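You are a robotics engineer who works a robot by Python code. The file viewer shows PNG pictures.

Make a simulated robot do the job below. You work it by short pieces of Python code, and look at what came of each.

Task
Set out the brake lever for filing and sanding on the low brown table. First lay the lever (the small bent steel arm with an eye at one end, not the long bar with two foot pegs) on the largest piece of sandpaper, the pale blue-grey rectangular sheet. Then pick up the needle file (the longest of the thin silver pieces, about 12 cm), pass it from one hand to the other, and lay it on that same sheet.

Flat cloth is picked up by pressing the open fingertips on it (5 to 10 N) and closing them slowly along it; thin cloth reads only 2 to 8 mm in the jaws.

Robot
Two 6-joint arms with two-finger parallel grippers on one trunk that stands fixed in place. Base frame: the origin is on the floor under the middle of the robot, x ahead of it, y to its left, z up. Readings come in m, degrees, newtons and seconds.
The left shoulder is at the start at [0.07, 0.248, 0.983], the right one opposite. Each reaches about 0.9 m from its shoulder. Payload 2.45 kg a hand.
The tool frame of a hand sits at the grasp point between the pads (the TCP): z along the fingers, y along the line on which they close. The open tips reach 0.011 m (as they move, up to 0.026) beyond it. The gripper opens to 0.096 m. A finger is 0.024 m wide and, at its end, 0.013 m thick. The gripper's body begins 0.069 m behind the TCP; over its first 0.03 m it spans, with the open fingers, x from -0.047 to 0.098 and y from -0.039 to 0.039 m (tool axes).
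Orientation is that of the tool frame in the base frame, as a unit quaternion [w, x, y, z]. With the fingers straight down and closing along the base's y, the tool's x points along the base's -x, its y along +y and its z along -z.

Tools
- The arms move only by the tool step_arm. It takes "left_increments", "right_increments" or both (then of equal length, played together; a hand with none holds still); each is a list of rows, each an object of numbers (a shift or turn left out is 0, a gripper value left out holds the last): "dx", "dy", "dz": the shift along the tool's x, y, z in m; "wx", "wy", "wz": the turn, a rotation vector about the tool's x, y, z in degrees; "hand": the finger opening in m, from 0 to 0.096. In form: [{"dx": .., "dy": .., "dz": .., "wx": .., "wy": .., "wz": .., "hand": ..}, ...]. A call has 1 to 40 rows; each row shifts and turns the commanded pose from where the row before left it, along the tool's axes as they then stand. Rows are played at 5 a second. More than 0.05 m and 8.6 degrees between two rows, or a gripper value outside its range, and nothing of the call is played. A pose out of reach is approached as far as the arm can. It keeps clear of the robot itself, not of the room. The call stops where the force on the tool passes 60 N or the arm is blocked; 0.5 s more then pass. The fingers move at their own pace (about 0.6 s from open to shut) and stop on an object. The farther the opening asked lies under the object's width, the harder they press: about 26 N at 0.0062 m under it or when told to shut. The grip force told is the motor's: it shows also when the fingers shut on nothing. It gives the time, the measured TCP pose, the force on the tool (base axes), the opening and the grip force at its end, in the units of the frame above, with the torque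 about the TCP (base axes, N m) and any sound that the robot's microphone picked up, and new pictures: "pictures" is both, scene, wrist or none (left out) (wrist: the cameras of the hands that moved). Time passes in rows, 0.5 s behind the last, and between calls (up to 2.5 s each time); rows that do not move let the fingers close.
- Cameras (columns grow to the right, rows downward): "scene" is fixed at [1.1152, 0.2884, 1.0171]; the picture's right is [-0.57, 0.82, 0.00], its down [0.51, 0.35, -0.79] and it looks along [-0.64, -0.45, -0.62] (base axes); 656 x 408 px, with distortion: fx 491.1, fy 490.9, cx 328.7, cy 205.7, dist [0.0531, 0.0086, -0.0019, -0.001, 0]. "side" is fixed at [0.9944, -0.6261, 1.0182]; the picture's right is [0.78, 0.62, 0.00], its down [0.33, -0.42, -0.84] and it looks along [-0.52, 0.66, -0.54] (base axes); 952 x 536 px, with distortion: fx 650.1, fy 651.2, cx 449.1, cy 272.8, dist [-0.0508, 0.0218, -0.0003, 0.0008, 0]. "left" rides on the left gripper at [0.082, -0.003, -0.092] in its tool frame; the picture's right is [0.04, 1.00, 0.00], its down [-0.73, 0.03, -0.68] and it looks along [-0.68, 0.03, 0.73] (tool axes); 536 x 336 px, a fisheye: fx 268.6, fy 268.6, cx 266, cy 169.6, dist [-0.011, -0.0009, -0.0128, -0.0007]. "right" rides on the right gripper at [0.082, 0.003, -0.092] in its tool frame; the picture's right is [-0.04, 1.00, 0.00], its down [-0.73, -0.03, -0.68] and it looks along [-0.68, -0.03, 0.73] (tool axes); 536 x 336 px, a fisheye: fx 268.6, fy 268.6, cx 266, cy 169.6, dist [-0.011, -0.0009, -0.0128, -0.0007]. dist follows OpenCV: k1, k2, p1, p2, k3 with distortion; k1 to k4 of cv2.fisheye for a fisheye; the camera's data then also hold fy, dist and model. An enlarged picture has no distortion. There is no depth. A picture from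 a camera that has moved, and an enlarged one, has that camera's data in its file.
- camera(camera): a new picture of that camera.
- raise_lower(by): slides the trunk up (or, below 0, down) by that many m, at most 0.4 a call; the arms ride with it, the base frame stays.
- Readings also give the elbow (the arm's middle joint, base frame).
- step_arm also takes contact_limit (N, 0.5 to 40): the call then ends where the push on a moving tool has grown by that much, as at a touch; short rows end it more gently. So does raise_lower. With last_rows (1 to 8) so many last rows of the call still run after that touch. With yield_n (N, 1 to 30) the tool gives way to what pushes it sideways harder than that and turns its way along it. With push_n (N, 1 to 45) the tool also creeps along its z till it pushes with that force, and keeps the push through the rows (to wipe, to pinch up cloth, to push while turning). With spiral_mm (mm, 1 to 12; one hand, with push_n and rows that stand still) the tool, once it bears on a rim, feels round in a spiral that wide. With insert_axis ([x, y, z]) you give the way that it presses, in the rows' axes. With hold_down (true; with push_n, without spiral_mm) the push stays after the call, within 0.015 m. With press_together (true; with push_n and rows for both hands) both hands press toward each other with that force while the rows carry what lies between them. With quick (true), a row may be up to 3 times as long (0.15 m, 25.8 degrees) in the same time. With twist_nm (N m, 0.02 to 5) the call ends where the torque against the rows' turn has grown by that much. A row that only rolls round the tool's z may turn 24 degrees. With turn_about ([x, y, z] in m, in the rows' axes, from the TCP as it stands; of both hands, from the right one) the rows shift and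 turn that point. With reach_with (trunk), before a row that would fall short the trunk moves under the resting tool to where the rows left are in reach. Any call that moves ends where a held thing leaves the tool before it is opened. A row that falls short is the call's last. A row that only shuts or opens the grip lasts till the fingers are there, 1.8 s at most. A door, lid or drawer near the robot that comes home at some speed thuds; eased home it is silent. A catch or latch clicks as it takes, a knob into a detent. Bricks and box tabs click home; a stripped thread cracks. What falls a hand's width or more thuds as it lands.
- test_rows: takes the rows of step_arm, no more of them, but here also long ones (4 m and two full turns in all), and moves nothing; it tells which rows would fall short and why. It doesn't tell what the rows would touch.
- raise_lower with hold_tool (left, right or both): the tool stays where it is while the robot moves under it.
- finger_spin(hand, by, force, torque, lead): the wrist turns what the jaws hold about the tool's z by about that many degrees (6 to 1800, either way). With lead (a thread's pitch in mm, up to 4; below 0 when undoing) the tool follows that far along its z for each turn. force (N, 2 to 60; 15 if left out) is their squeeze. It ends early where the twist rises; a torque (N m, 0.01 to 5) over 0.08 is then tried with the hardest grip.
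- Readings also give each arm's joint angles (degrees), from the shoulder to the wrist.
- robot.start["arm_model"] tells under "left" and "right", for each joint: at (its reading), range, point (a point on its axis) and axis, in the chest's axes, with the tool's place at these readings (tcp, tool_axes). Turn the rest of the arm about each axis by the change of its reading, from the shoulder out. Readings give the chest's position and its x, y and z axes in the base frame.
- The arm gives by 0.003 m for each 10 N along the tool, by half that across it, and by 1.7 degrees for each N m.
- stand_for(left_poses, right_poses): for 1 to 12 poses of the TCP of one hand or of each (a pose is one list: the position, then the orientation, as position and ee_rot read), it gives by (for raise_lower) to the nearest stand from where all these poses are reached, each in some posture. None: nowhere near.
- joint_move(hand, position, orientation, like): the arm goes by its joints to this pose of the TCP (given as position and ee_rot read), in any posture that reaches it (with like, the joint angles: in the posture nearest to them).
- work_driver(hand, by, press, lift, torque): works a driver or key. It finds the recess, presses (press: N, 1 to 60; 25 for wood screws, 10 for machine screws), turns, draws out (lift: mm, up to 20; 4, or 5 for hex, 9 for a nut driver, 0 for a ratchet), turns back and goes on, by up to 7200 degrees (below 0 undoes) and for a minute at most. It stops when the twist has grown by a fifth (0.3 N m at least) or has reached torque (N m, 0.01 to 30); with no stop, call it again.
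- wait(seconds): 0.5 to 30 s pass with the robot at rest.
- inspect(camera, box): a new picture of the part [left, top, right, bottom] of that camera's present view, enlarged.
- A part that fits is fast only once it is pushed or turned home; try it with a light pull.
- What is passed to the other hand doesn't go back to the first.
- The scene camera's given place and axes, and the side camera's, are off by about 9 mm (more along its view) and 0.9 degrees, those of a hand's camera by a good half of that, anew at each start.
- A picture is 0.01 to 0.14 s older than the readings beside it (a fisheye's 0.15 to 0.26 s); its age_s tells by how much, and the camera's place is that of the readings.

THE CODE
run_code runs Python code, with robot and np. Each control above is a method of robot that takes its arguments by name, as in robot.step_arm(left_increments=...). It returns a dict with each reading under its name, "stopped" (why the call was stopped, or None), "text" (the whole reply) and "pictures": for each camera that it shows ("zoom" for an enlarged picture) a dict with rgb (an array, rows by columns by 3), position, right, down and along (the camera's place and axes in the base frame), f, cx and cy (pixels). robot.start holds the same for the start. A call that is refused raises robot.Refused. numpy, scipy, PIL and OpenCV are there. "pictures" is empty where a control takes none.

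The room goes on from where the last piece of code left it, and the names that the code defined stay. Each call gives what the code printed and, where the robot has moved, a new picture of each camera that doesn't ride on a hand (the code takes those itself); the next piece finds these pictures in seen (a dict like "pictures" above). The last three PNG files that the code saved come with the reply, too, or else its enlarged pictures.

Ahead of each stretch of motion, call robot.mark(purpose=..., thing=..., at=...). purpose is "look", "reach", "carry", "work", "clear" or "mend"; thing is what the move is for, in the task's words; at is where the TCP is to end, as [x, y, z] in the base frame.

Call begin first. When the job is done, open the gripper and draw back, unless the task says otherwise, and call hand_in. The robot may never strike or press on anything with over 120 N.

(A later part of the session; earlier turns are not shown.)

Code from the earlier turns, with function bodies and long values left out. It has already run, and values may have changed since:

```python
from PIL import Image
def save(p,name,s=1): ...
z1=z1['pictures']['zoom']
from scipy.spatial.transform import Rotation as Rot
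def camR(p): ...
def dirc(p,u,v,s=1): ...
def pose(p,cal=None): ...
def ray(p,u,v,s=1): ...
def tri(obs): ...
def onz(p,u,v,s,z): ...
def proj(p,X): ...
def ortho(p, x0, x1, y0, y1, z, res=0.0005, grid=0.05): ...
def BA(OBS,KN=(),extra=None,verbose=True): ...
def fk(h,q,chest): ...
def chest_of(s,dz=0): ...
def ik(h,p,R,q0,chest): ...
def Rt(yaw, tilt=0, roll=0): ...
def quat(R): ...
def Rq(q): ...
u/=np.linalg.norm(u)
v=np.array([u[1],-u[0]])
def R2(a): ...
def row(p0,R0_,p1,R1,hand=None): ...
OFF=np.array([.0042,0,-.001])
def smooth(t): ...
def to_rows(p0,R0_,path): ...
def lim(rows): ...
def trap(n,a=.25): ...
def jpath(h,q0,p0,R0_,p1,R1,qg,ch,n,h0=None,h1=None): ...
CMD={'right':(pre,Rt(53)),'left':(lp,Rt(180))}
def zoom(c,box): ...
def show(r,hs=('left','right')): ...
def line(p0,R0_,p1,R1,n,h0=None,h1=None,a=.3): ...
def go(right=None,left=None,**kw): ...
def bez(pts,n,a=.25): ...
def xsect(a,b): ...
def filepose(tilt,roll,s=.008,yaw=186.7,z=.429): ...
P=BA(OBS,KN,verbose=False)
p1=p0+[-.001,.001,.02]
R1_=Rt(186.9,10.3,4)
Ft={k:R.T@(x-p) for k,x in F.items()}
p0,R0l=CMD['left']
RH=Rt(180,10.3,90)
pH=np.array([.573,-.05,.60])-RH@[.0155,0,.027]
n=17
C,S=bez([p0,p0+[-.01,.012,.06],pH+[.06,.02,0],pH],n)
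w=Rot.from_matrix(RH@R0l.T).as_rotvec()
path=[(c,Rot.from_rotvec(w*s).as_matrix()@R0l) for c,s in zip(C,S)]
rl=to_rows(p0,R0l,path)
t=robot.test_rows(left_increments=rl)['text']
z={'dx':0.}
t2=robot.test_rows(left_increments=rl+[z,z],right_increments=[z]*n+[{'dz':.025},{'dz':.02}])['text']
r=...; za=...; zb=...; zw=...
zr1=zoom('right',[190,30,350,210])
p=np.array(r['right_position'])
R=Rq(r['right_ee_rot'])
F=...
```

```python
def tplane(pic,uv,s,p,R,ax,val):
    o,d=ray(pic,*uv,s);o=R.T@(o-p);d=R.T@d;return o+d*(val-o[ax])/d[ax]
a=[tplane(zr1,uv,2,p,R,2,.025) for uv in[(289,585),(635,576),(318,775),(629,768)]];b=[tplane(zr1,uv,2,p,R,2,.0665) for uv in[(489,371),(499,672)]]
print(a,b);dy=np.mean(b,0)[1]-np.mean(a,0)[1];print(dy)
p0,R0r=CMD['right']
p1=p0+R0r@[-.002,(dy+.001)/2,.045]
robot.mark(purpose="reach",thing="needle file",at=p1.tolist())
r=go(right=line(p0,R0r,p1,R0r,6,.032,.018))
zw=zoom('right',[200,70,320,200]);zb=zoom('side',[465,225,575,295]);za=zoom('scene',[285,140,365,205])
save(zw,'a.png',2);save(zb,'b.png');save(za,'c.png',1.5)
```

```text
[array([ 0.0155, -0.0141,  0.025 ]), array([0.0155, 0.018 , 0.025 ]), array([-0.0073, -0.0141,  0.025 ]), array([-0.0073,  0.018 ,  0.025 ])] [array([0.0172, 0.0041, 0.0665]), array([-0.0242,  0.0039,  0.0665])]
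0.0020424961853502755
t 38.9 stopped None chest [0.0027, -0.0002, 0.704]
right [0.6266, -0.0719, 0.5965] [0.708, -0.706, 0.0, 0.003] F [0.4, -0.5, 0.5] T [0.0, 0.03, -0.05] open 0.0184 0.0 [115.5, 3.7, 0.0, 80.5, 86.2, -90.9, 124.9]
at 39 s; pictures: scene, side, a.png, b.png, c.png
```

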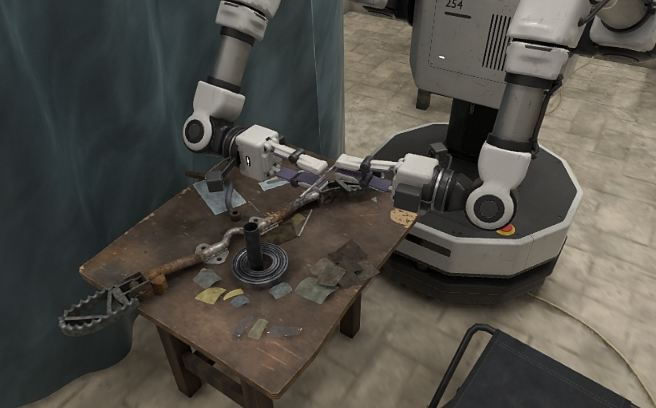

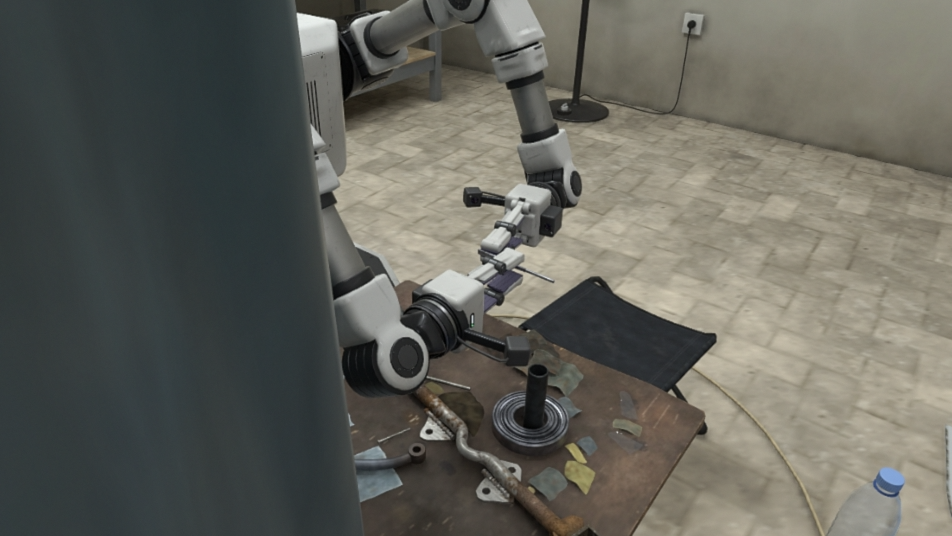

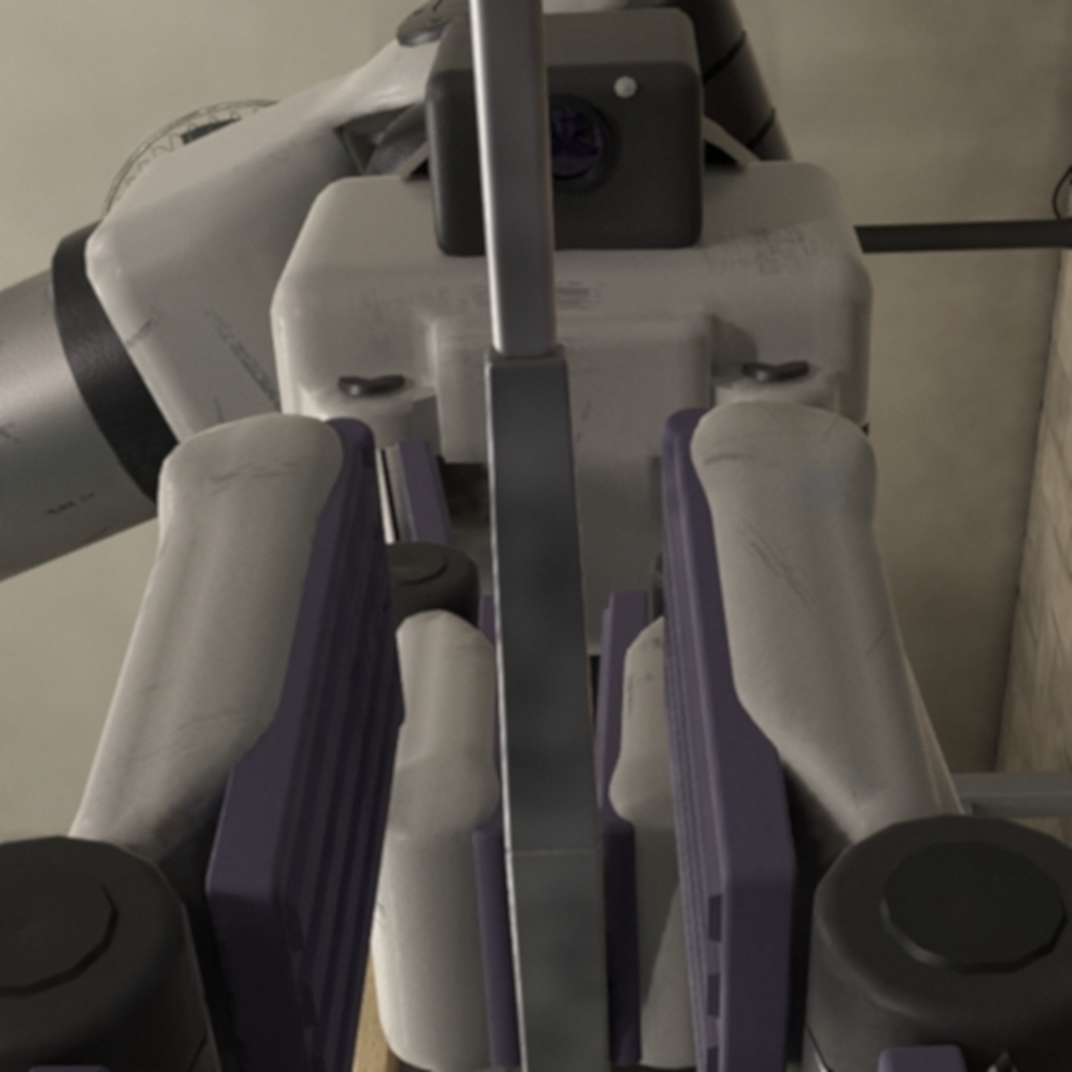

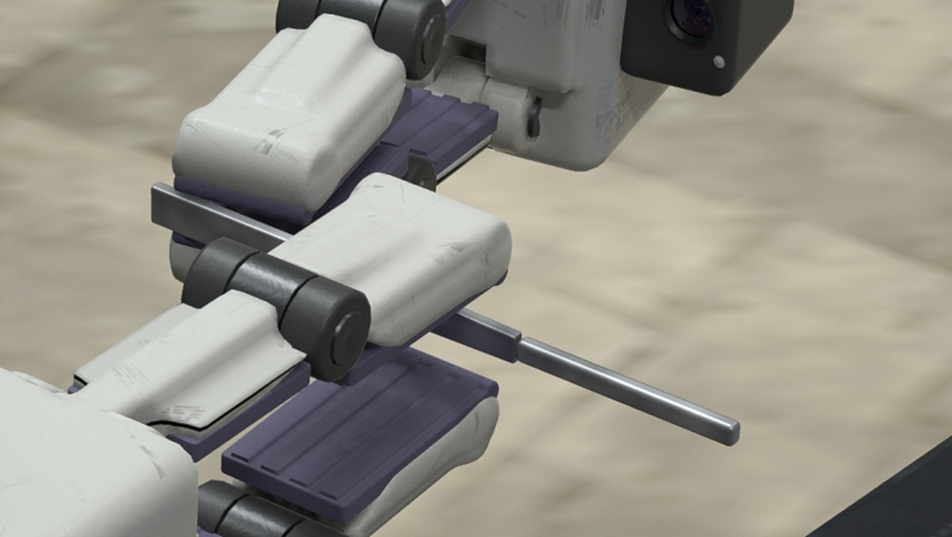

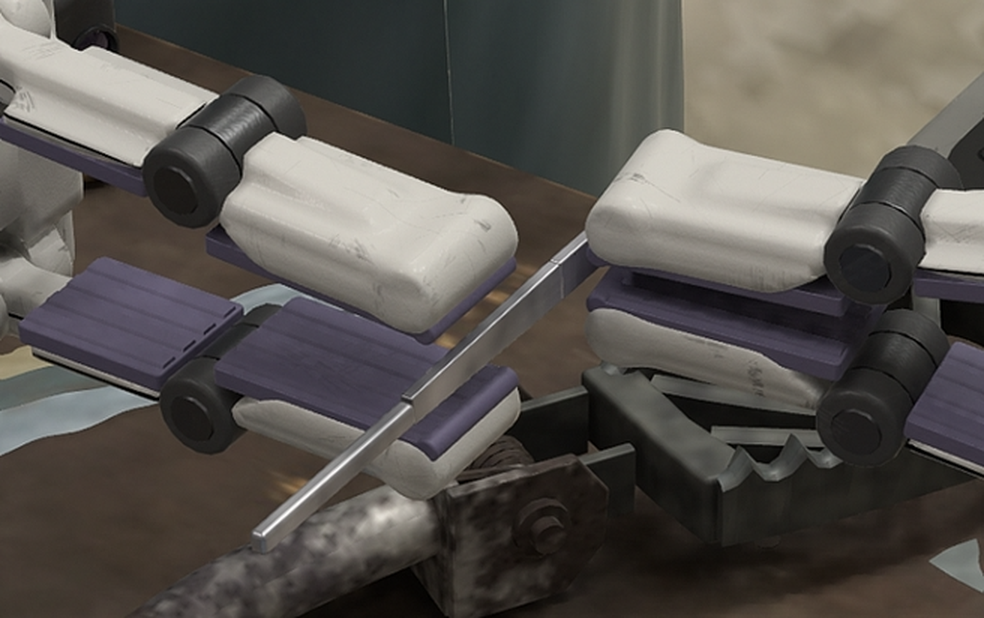

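```python
p=np.array(r['right_position']);R=Rq(r['right_ee_rot'])
F={'neck_top':tri([(za,408,400,1.5),(zb,518,334,1)]),'neck_top3':tri([(za,403,398,1.5),(zb,514,336,1),(zw,488,364,2)]),
'padlow+x':tri([(za,440,452,1.5),(zb,498,385,1)]),'padlow+x3':tri([(za,440,452,1.5),(zb,498,385,1),(zw,672,412,2)]),'padup+x':tri([(za,436,338,1.5),(zb,507,275,1),(zw,367,423,2)])}
for k,x in F.items():print(k,x,R.T@(x-p))
```

```text
neck_top [ 0.6429 -0.0463  0.5984] [ 0.0164 -0.0019  0.0255]
neck_top3 [ 0.644  -0.0466  0.5987] [ 0.0175 -0.0022  0.0252]
padlow+x [ 0.6383 -0.0439  0.586 ] [0.0118 0.0105 0.0279]
padlow+x3 [ 0.6391 -0.0436  0.5866] [0.0127 0.0099 0.0283]
padup+x [ 0.639  -0.0439  0.6073] [ 0.0124 -0.0108  0.028 ]
at 39 s; pictures: none, as the robot has not moved
```

```python
p0,R0r=CMD['right']
r=go(right=[(p0,R0r,.012),(p0,R0r,0.),(p0,R0r,0.)]);show(r,['left'])
zw=zoom('right',[200,70,320,200]);zb=zoom('side',[465,225,575,295]);za=zoom('scene',[285,140,365,205])
save(zw,'a.png',1.5);save(zb,'b.png');save(za,'c.png',1.5)
```

```text
t 40.1 stopped None chest [0.0027, -0.0002, 0.704]
right [0.627, -0.0715, 0.5961] [-0.706, 0.708, 0.001, -0.002] F [0.4, -0.8, -0.5] T [0.01, -0.01, 0.0] open 0.0067 25.6 [115.6, 3.6, 0.0, 80.4, 86.0, -90.6, 124.9]
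t 40.1 stopped None chest [0.0027, -0.0002, 0.704]
left [0.5822, -0.0212, 0.5976] [-0.067, 0.062, -0.702, 0.706] F [0.3, 0.1, -0.3] T [0.0, 0.02, 0.01] open 0.0066 25.4 [122.5, -10.9, 0.0, 100.7, 110.5, -88.5, -68.7]
at 40 s; pictures: scene, side, a.png, b.png, c.png
```

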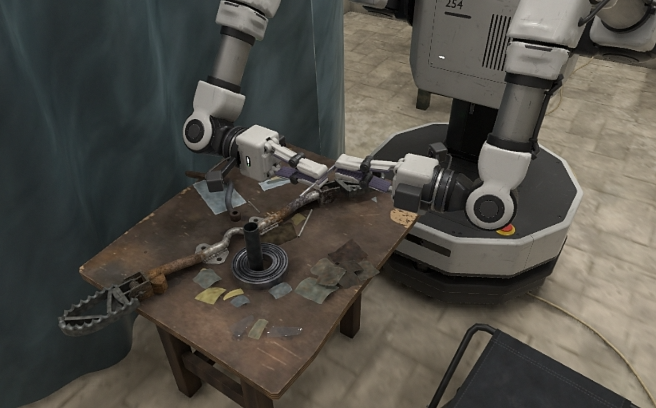

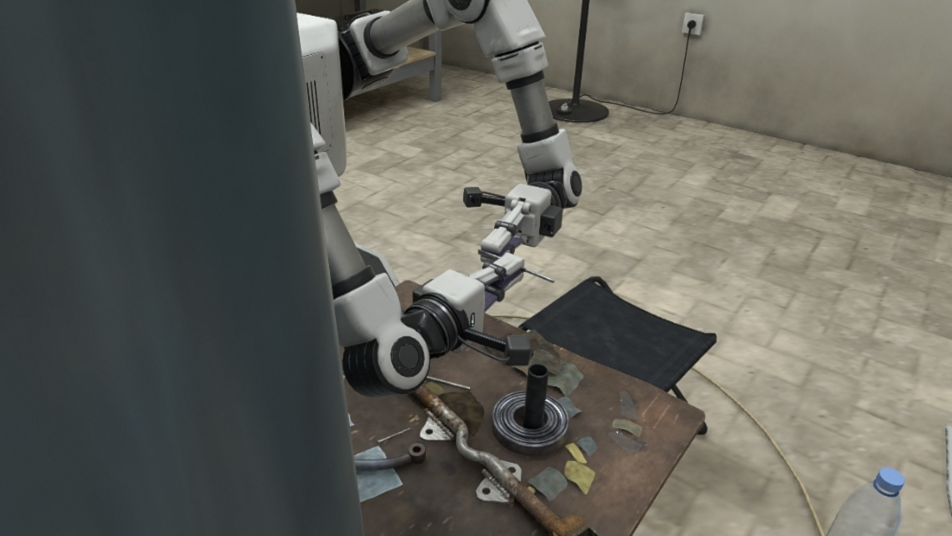

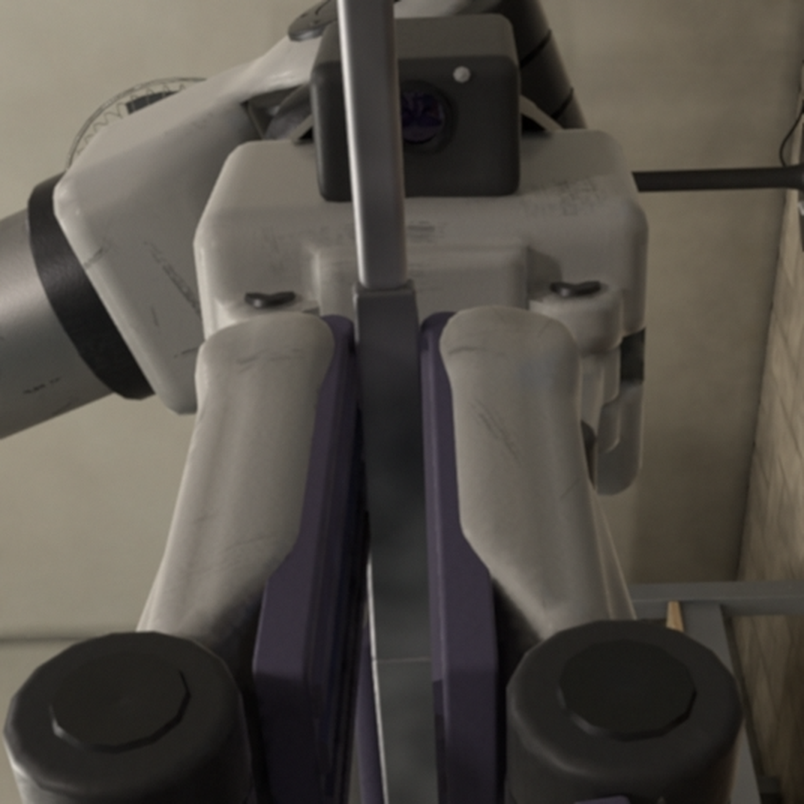

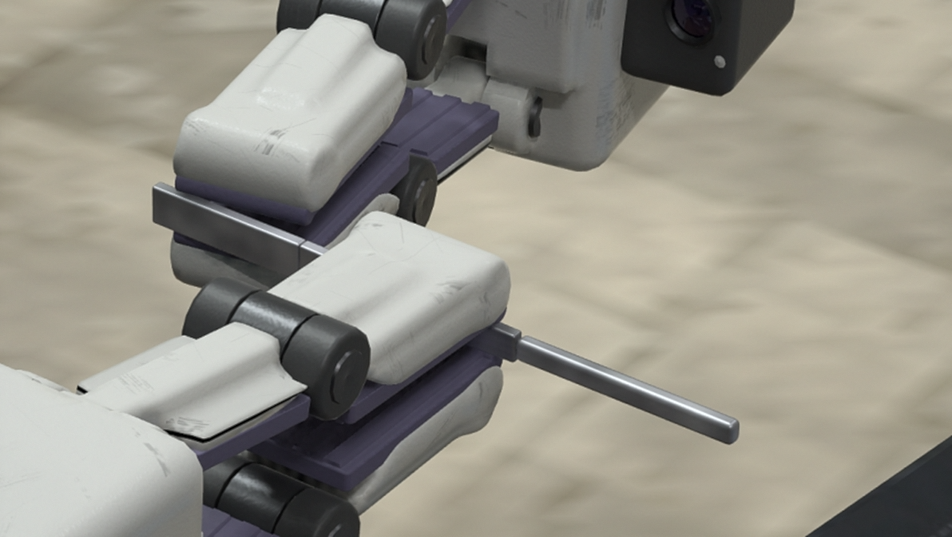

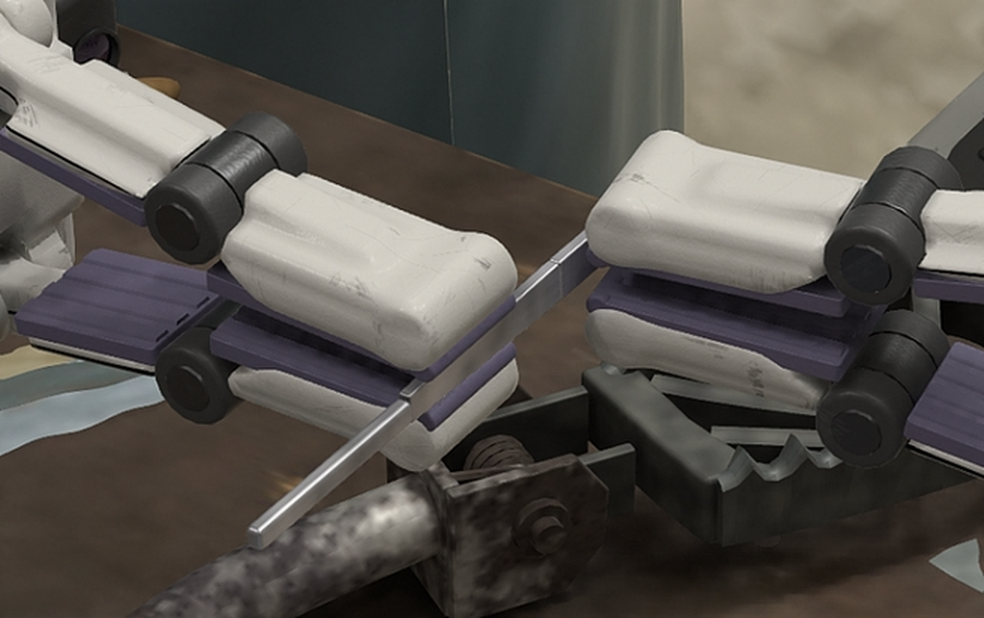

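```python
p0,R0l=CMD['left'];p1=p0+R0l@[0,0,-.10]
robot.mark(purpose="clear",thing="needle file",at=p1.tolist())
r=go(left=[(p0,R0l,.025),(p0,R0l,.035)]+line(p0,R0l,p1,R0l,6,.035,.08));show(r,['right'])
za=zoom('scene',[285,140,365,205]);save(za,'c.png',1.5)
SH=np.array([P[k][:2] for k in('shA','shB','shC','shD')]);sc=SH.mean(0)
tf=np.r_[sc+.017*v,.456];print(tf)
if r['right_opening']>.004:
    p0,R0r=CMD['right'];RP=Rt(68.3);pre=tf+[.001,0,.022];n=19
    jp=jpath('right',r['right_joint angles'],p0,R0r,pre,RP,[120,7,0,80,-5,-40,110],chest_of(r),n)
    C,S=bez([p0,p0+[0,-.13,0],pre+[0,0,.09],pre],n)
    path=[(c,j[1]) for c,j in zip(C,jp)];q=r['right_joint angles']
    for c,R in path:
        q,e=ik('right',c-OFF,R,q,chest_of(r));print(c,np.round(q),round(e,1),'wrist',c-R[:,2]*.207,'cam',c+R@[.1,0,-.09])
    rr=to_rows(p0,R0r,path);print(lim(rr),robot.test_rows(right_increments=rr)['text'])
```

```text
t 42.5 stopped None chest [0.0033, -0.0007, 0.7042]
left [0.5634, 0.0783, 0.5955] [-0.066, 0.064, -0.702, 0.707] F [0.0, -0.4, 0.3] T [0.02, -0.02, -0.03] open 0.08 0.0 [123.4, 5.9, 0.0, 105.7, 94.4, -85.6, -73.1]
t 42.5 stopped None chest [0.0033, -0.0007, 0.7042]
right [0.6289, -0.0708, 0.5977] [-0.706, 0.708, 0.001, -0.002] F [0.0, -0.3, -0.2] T [-0.01, 0.0, -0.01] open 0.0067 25.5 [115.5, 3.6, 0.0, 80.4, 86.1, -90.6, 124.9]
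[ 0.6101 -0.3295  0.456 ]
goal q [127.2  11.    0.   86.7 -10.2 -40.4 110.6] 0.0
[ 0.628  -0.0732  0.5985] [116.   4.   0.  80.  85. -90. 125.] 0.0 wrist [ 0.6296 -0.2802  0.6019] cam [ 0.7287 -0.1624  0.6003]
[ 0.628  -0.0808  0.5984] [116.   5.   0.  80.  82. -89. 126.] 0.0 wrist [ 0.6334 -0.2874  0.6099] cam [ 0.7303 -0.1679  0.6045]
[ 0.6278 -0.0927  0.5982] [117.   6.   0.  78.  77. -88. 127.] 0.0 wrist [ 0.6391 -0.298   0.6224] cam [ 0.7325 -0.1762  0.6111]
[ 0.6275 -0.109   0.5975] [118.   7.   0.  76.  71. -87. 129.] 0.0 wrist [ 0.6464 -0.3109  0.639 ] cam [ 0.7352 -0.1866  0.6196]
[ 0.6269 -0.1294  0.5962] [119.   9.   0.  74.  63. -86. 130.] 0.0 wrist [ 0.6547 -0.3247  0.659 ] cam [ 0.7375 -0.1983  0.6296]
[ 0.6261 -0.1511  0.5941] [120.  10.   0.  71.  56. -85. 131.] 0.0 wrist [ 0.6621 -0.3365  0.6787] cam [ 0.7388 -0.2091  0.639 ]
[ 0.625  -0.1726  0.5913] [121.  11.   0.  69.  48. -84. 131.] 0.0 wrist [ 0.6677 -0.3456  0.6966] cam [ 0.7386 -0.2183  0.6469]
[ 0.6237 -0.1939  0.5875] [122.  11.   0.  67.  41. -84. 131.] 0.0 wrist [ 0.6713 -0.3522  0.7121] cam [ 0.7367 -0.2261  0.6529]
[ 0.6222 -0.2151  0.5826] [123.  12.   0.  67.  34. -82. 129.] 0.0 wrist [ 0.6727 -0.3568  0.7248] cam [ 0.7331 -0.2326  0.6568]
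[ 0.6206 -0.2359  0.5765] [123.  12.   0.  67.  27. -80. 127.] 0.0 wrist [ 0.6718 -0.3595  0.7345] cam [ 0.7277 -0.2381  0.658 ]
[ 0.6189 -0.2561  0.5689] [124.  12.   0.  68.  21. -78. 124.] 0.0 wrist [ 0.6686 -0.3607  0.7405] cam [ 0.7203 -0.2427  0.6563]
[ 0.617  -0.2755  0.5593] [126.  13.   0.  69.  15. -74. 121.] 0.0 wrist [ 0.6629 -0.3605  0.7424] cam [ 0.7111 -0.2464  0.651 ]
[ 0.6152 -0.2936  0.5474] [127.  13.   0.  72.   9. -68. 118.] 0.0 wrist [ 0.6551 -0.3589  0.7397] cam [ 0.7001 -0.249   0.6418]
[ 0.6135 -0.3093  0.5325] [127.  13.   0.  76.   4. -62. 115.] 0.0 wrist [ 0.6452 -0.3555  0.7318] cam [ 0.6875 -0.2501  0.628 ]
[ 0.6122 -0.3207  0.5156] [128.  13.   0.  79.  -1. -55. 113.] 0.0 wrist [ 0.6344 -0.3497  0.7193] cam [ 0.6746 -0.2486  0.6105]
[ 0.6114 -0.3266  0.5005] [128.  12.   0.  82.  -5. -49. 111.] 0.0 wrist [ 0.625  -0.3428  0.7064] cam [ 0.6637 -0.2452  0.5939]
[ 0.6112 -0.3289  0.4888] [127.  12.   0.  85.  -7. -45. 111.] 0.0 wrist [ 0.6178 -0.3363  0.6955] cam [ 0.6555 -0.2412  0.5806]
[ 0.6111 -0.3295  0.4812] [127.  11.   0.  86.  -9. -42. 111.] 0.0 wrist [ 0.6131 -0.3317  0.6882] cam [ 0.6503 -0.2381  0.5718]
[ 0.6111 -0.3295  0.478 ] [127.  11.   0.  87. -10. -40. 111.] 0.0 wrist [ 0.6111 -0.3295  0.685 ] cam [ 0.648  -0.2366  0.568 ]
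(19, np.float64(0.0217), np.float64(7.82)) every row is in reach
at 43 s; pictures: scene, side, c.png
```

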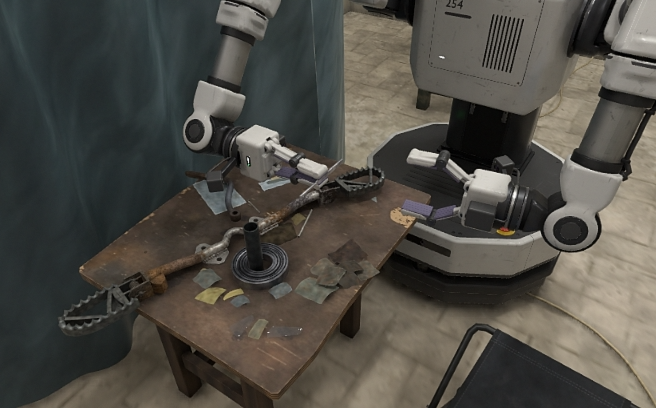

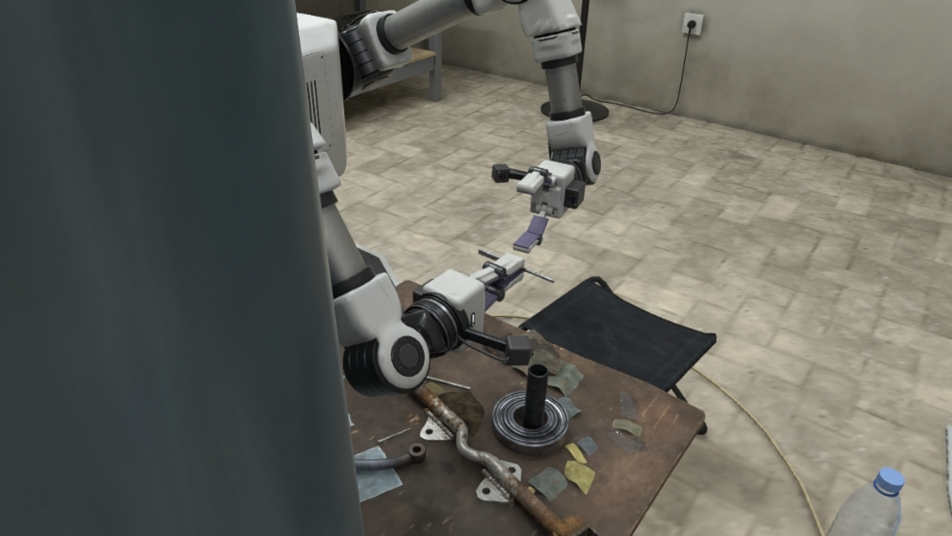

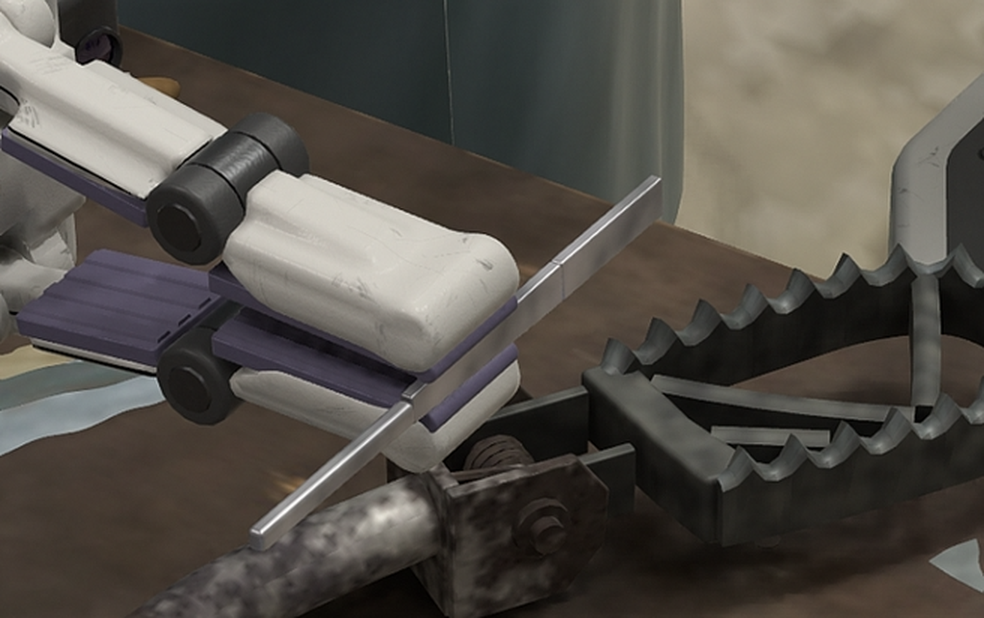

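```python
robot.mark(purpose="carry",thing="needle file",at=tf.tolist())
r=go(right=path,pictures='wrist')
zw=zoom('right',[160,0,370,230]);za=zoom('scene',[170,150,280,235]);zb=zoom('side',[340,420,450,510])
save(zw,'a.png',2);save(zb,'b.png');save(za,'c.png',1.5)
```

```text
t 46.6 stopped None chest [0.0033, -0.0011, 0.7042]
right [0.6132, -0.3304, 0.4761] [0.0, 0.827, 0.563, 0.002] F [-0.4, 0.8, -0.5] T [0.01, 0.01, 0.0] open 0.0065 25.6 [127.1, 11.1, 0.0, 86.3, -10.0, -40.2, 110.2]
at 47 s; pictures: scene, side, a.png, b.png, c.png
```

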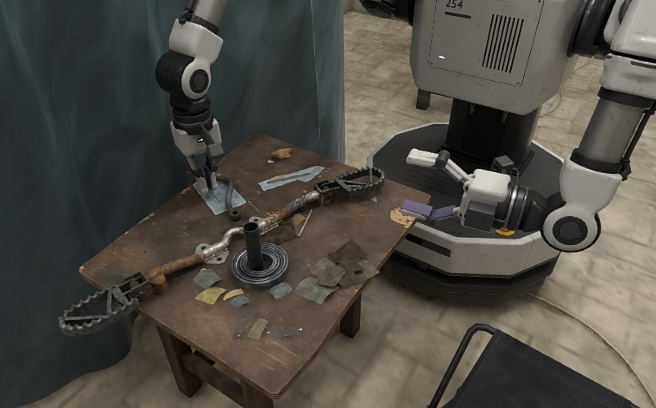

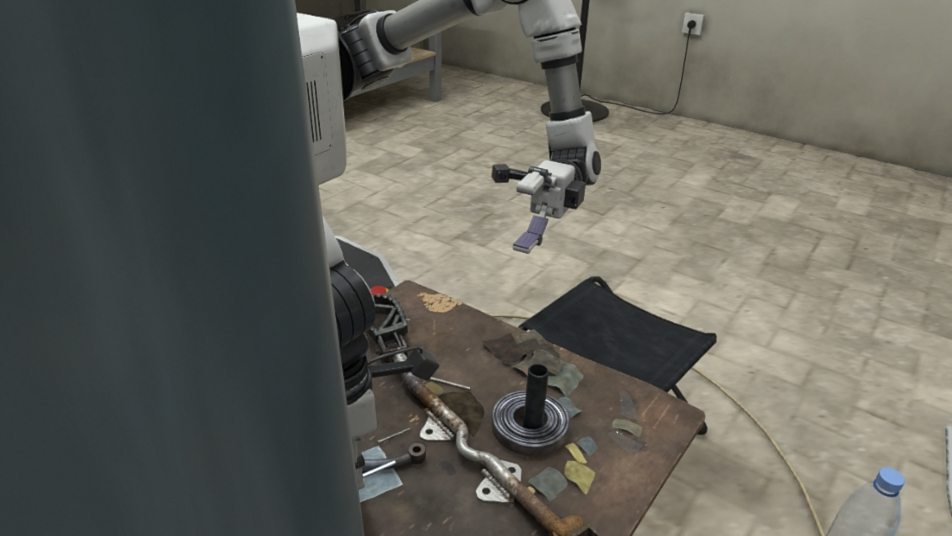

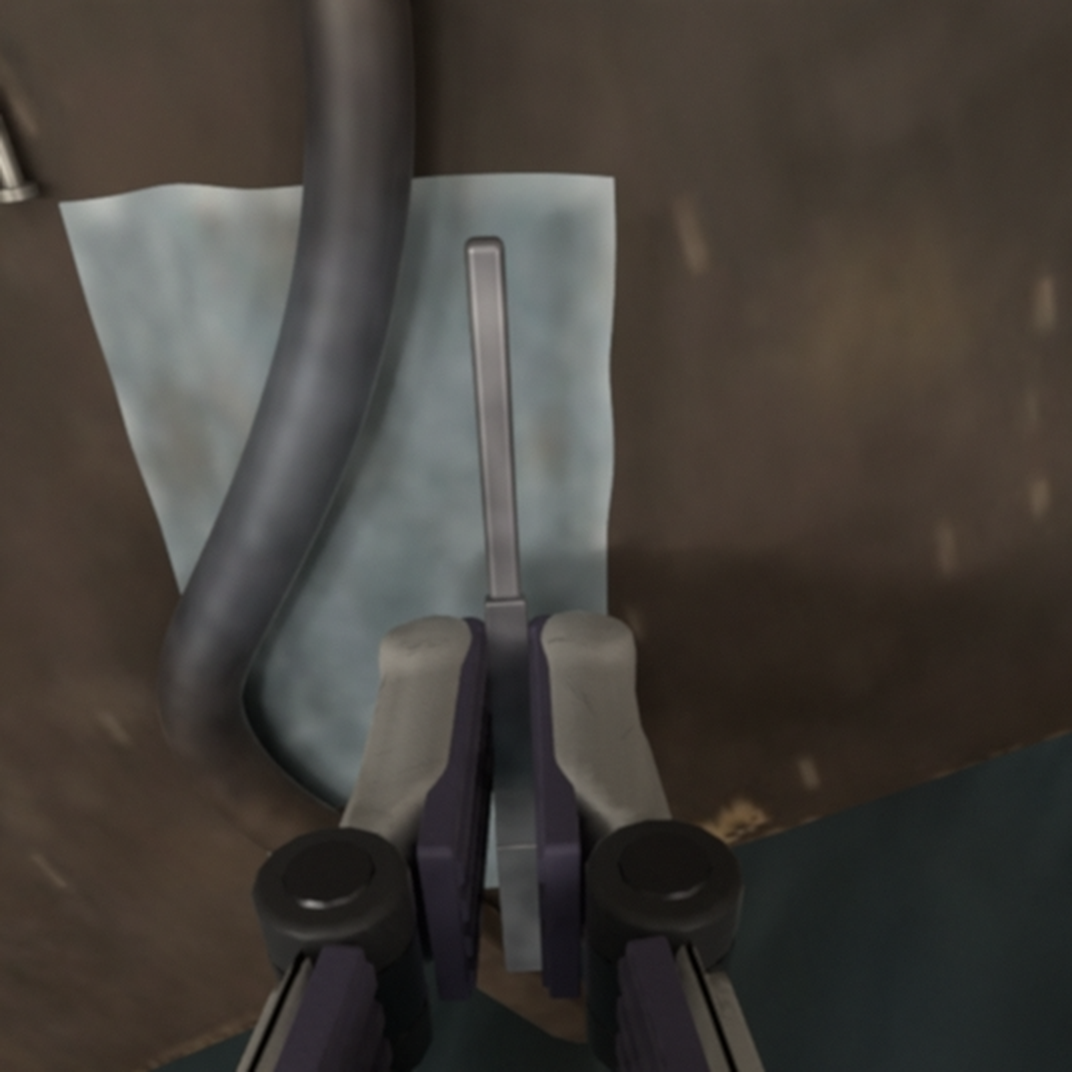

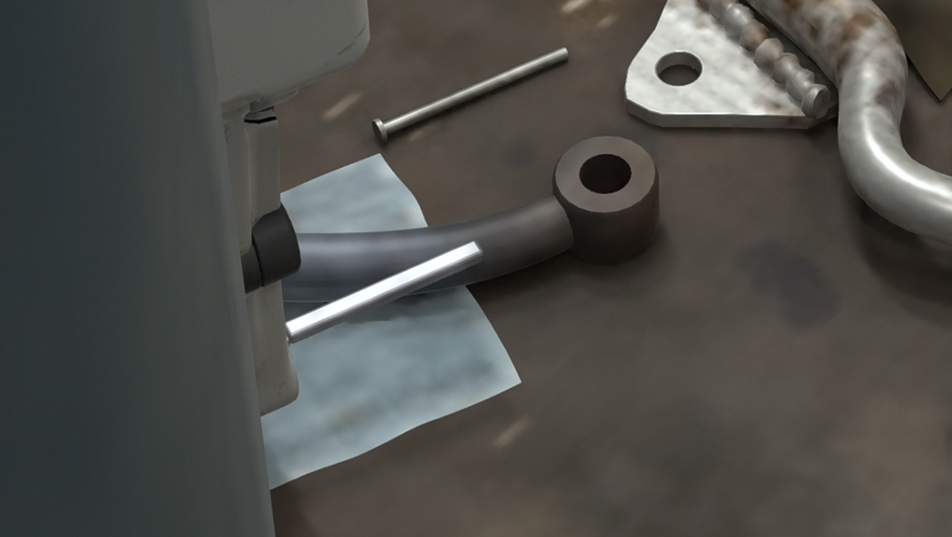

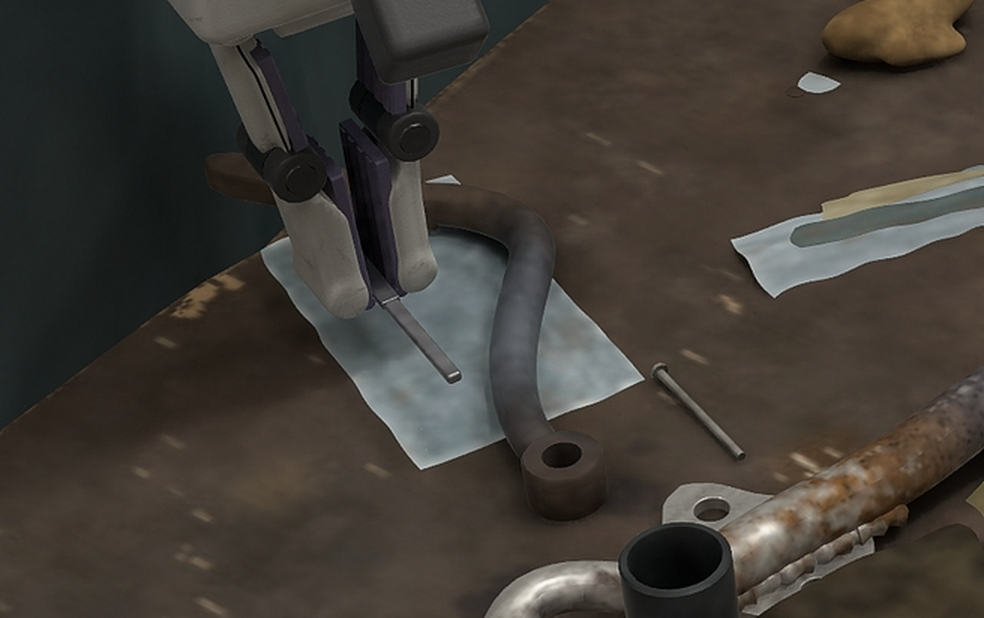

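```python
he=tri([(za,454,374,1.5),(zb,477,246,1),(zw,484,250,2)]);nk=tri([(za,390,300,1.5),(zb,287,328,1),(zw,505,601,2)])
UV=np.c_[u,v];a=(he[:2]-sc)@UV;b=(nk[:2]-sc)@UV;print(he,nk,a,b)
cen=b-(a-b)/np.linalg.norm(a-b)*.016;print('centre',cen)
d=np.clip(np.array([.0005,.017])-cen,-.005,.005);d=np.r_[UV@d,0];print(d)
p0,R=CMD['right']
path=[(p0+d*.6+[0,0,-.005],R),(p0+d+[0,0,-.010],R),(p0+d+[0,0,-.014],R)]+[(p0+d+[0,0,-.0165-.0012*i],R) for i in range(7)]
r=go(right=path,contact_limit=3)
zw=zoom('right',[160,0,370,230]);za=zoom('scene',[170,150,280,235]);zb=zoom('side',[340,420,450,510])
save(zw,'a.png',1.5);save(zb,'b.png');save(za,'c.png',1.5)
```

```text
[ 0.6337 -0.2769  0.4541] [ 0.6195 -0.3132  0.4538] [0.0576 0.0195] [0.0187 0.0197]
centre [0.0027 0.0199]
[-0.0035 -0.0009  0.    ]
t 49.1 stopped stopped in row 10 (right hand): the force on the tool changed by as much as was asked; the commanded pose now lies on the row's line, as far along as the tool got chest [0.0032, -0.001, 0.7042]
right [0.6087, -0.3299, 0.4566] [0.0, 0.827, 0.563, 0.002] F [-0.5, -0.1, 0.6] T [-0.01, -0.01, -0.02] open 0.0065 25.6 [125.3, 11.3, 0.0, 87.0, -10.3, -37.8, 110.3]
["stopped in row 10 (right hand): the force on the tool changed by as much as was asked; the commanded pose now lies on the row's line, as far along as the tool got"]
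at 49 s; pictures: scene, side, a.png, b.png, c.png
```

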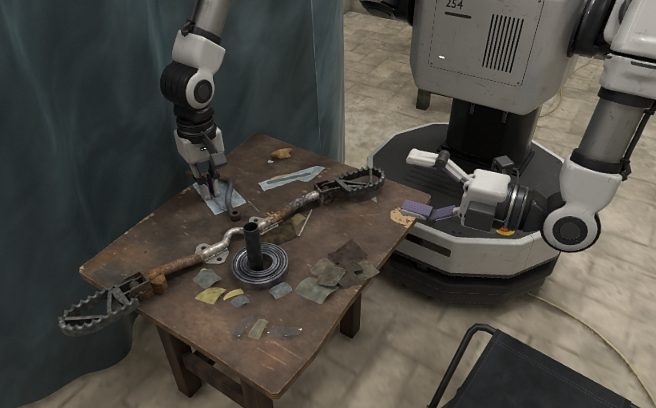

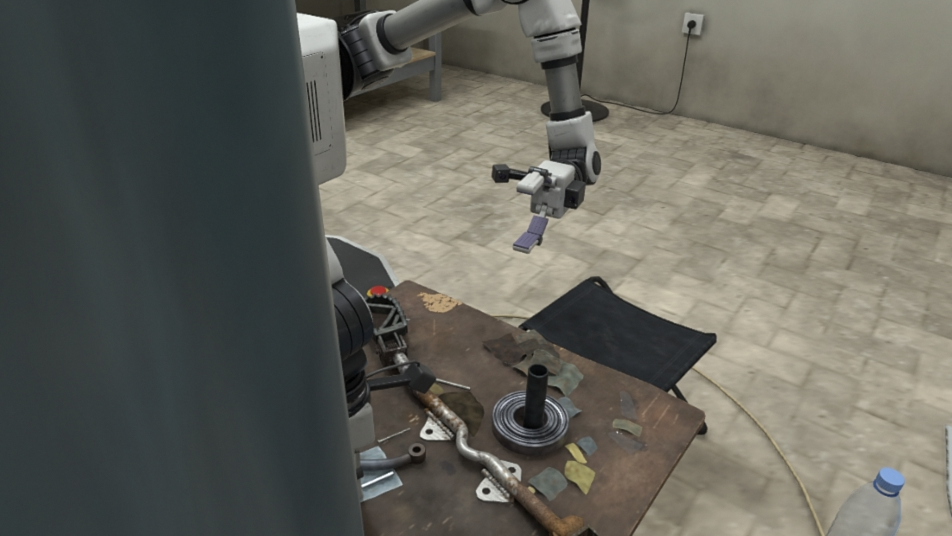

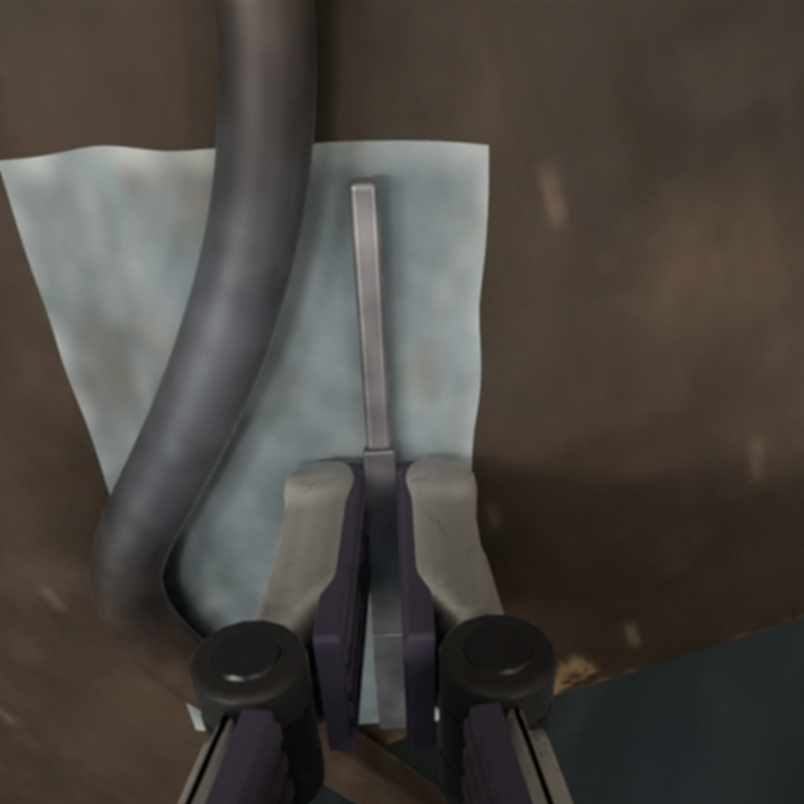

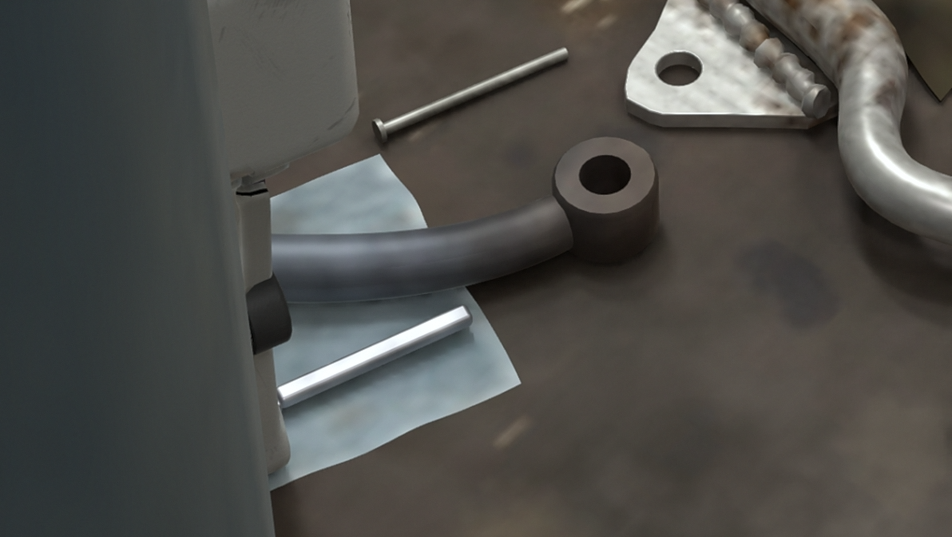

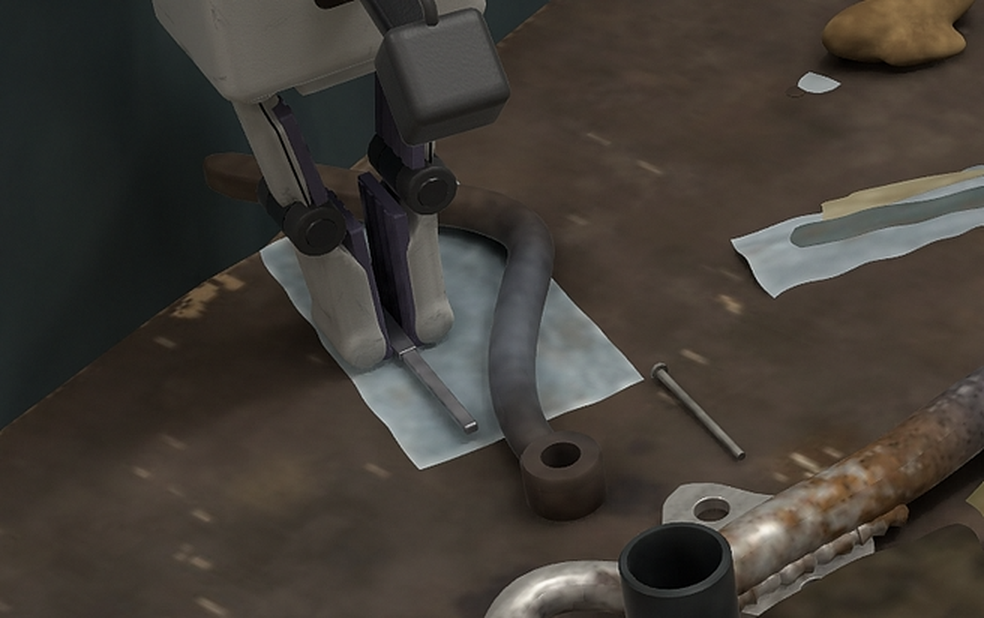

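```python
p0,R=CMD['right'];pe=np.array([.57,-.30,.62])
robot.mark(purpose="clear",thing="needle file",at=pe.tolist())
p1=p0+[0,0,.0006]
C,S=bez([p1,p1+[0,0,.11],pe],9)
path=[(p1,R,.016),(p1,R,.016),(p1,R,.016)]+[(c,R,.016+.064*max(0,s-.35)/.65) for c,s in zip(C,S)]
r=go(right=path,pictures='wrist');show(r,['left'])
zw=zoom('right',[220,0,360,110]);za=zoom('scene',[170,150,280,235]);zall=zoom('scene',[170,130,440,380])
save(zw,'a.png',1.5);save(za,'b.png',1.5)
Image.fromarray(np.hstack([z1['rgb'],zall['rgb']]).astype(np.uint8)).save('c.png')
```

```text
t 52.6 stopped None chest [0.003, -0.001, 0.7042]
right [0.5709, -0.3005, 0.6191] [0.001, 0.827, 0.563, 0.001] F [0.3, 0.3, -0.1] T [0.01, -0.02, -0.02] open 0.0799 0.0 [146.3, 8.0, 0.0, 94.4, -8.4, -51.5, 112.2]
t 52.6 stopped None chest [0.003, -0.001, 0.7042]
left [0.5644, 0.0775, 0.5956] [-0.066, 0.064, -0.702, 0.707] F [0.2, 0.0, -0.6] T [0.0, -0.02, 0.03] open 0.08 0.0 [123.3, 5.8, 0.0, 105.5, 94.4, -85.6, -73.0]
at 53 s; pictures: scene, side, a.png, b.png, c.png
```

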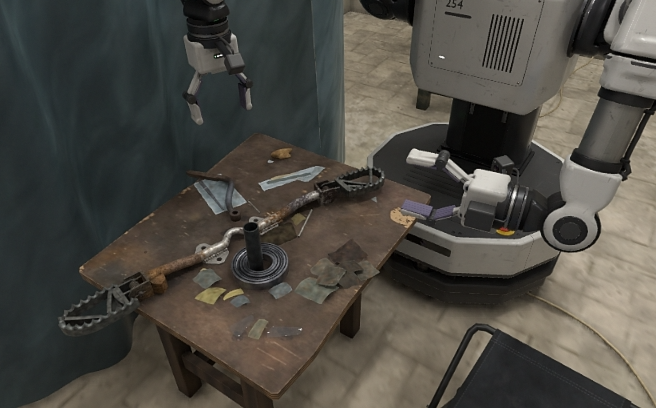

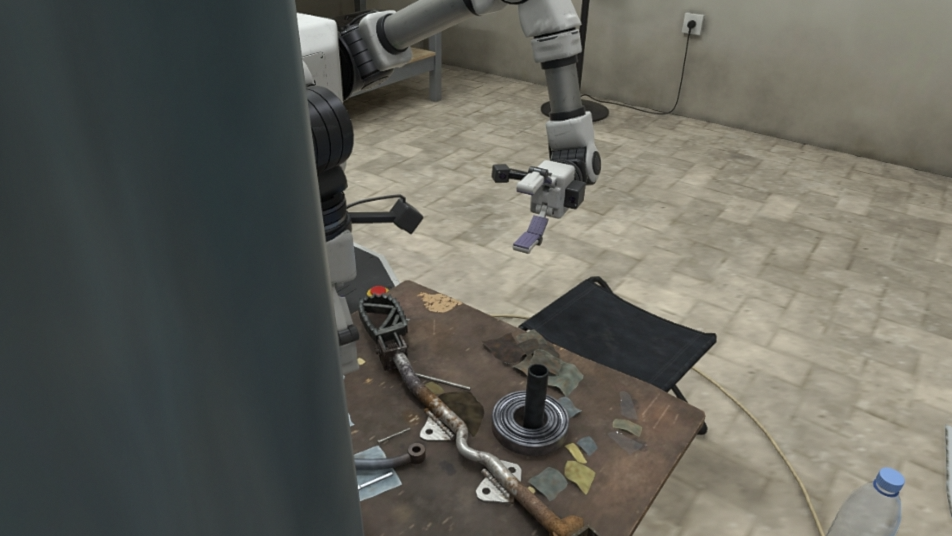

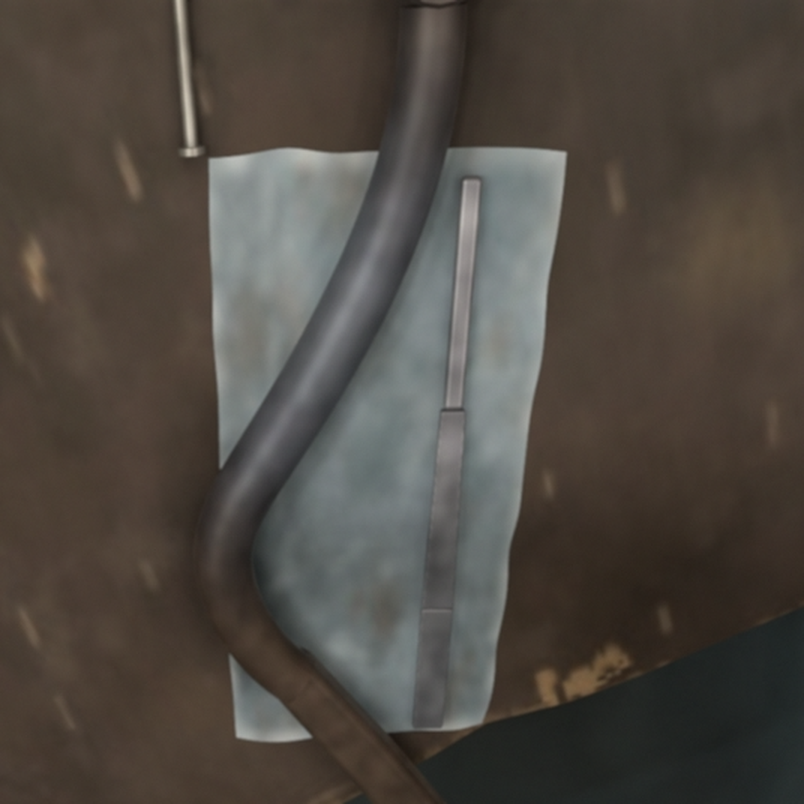

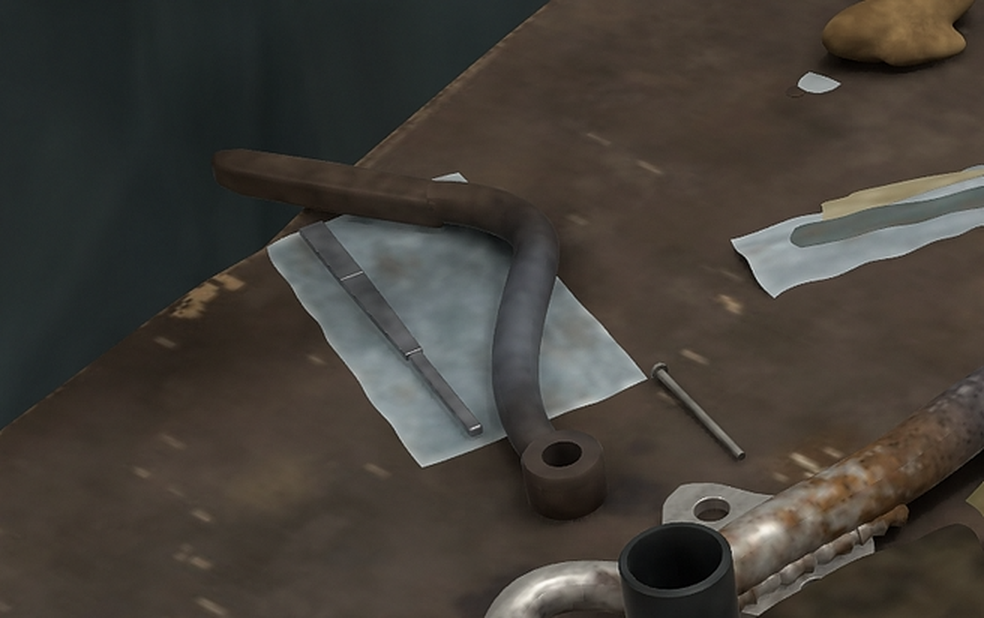

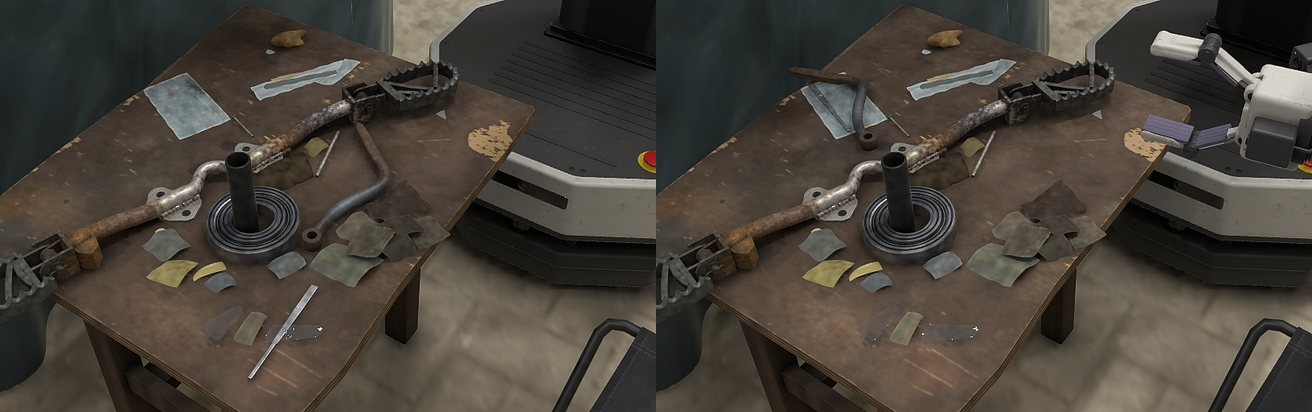

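Request:
hand_in()

```text
Handed in.
```

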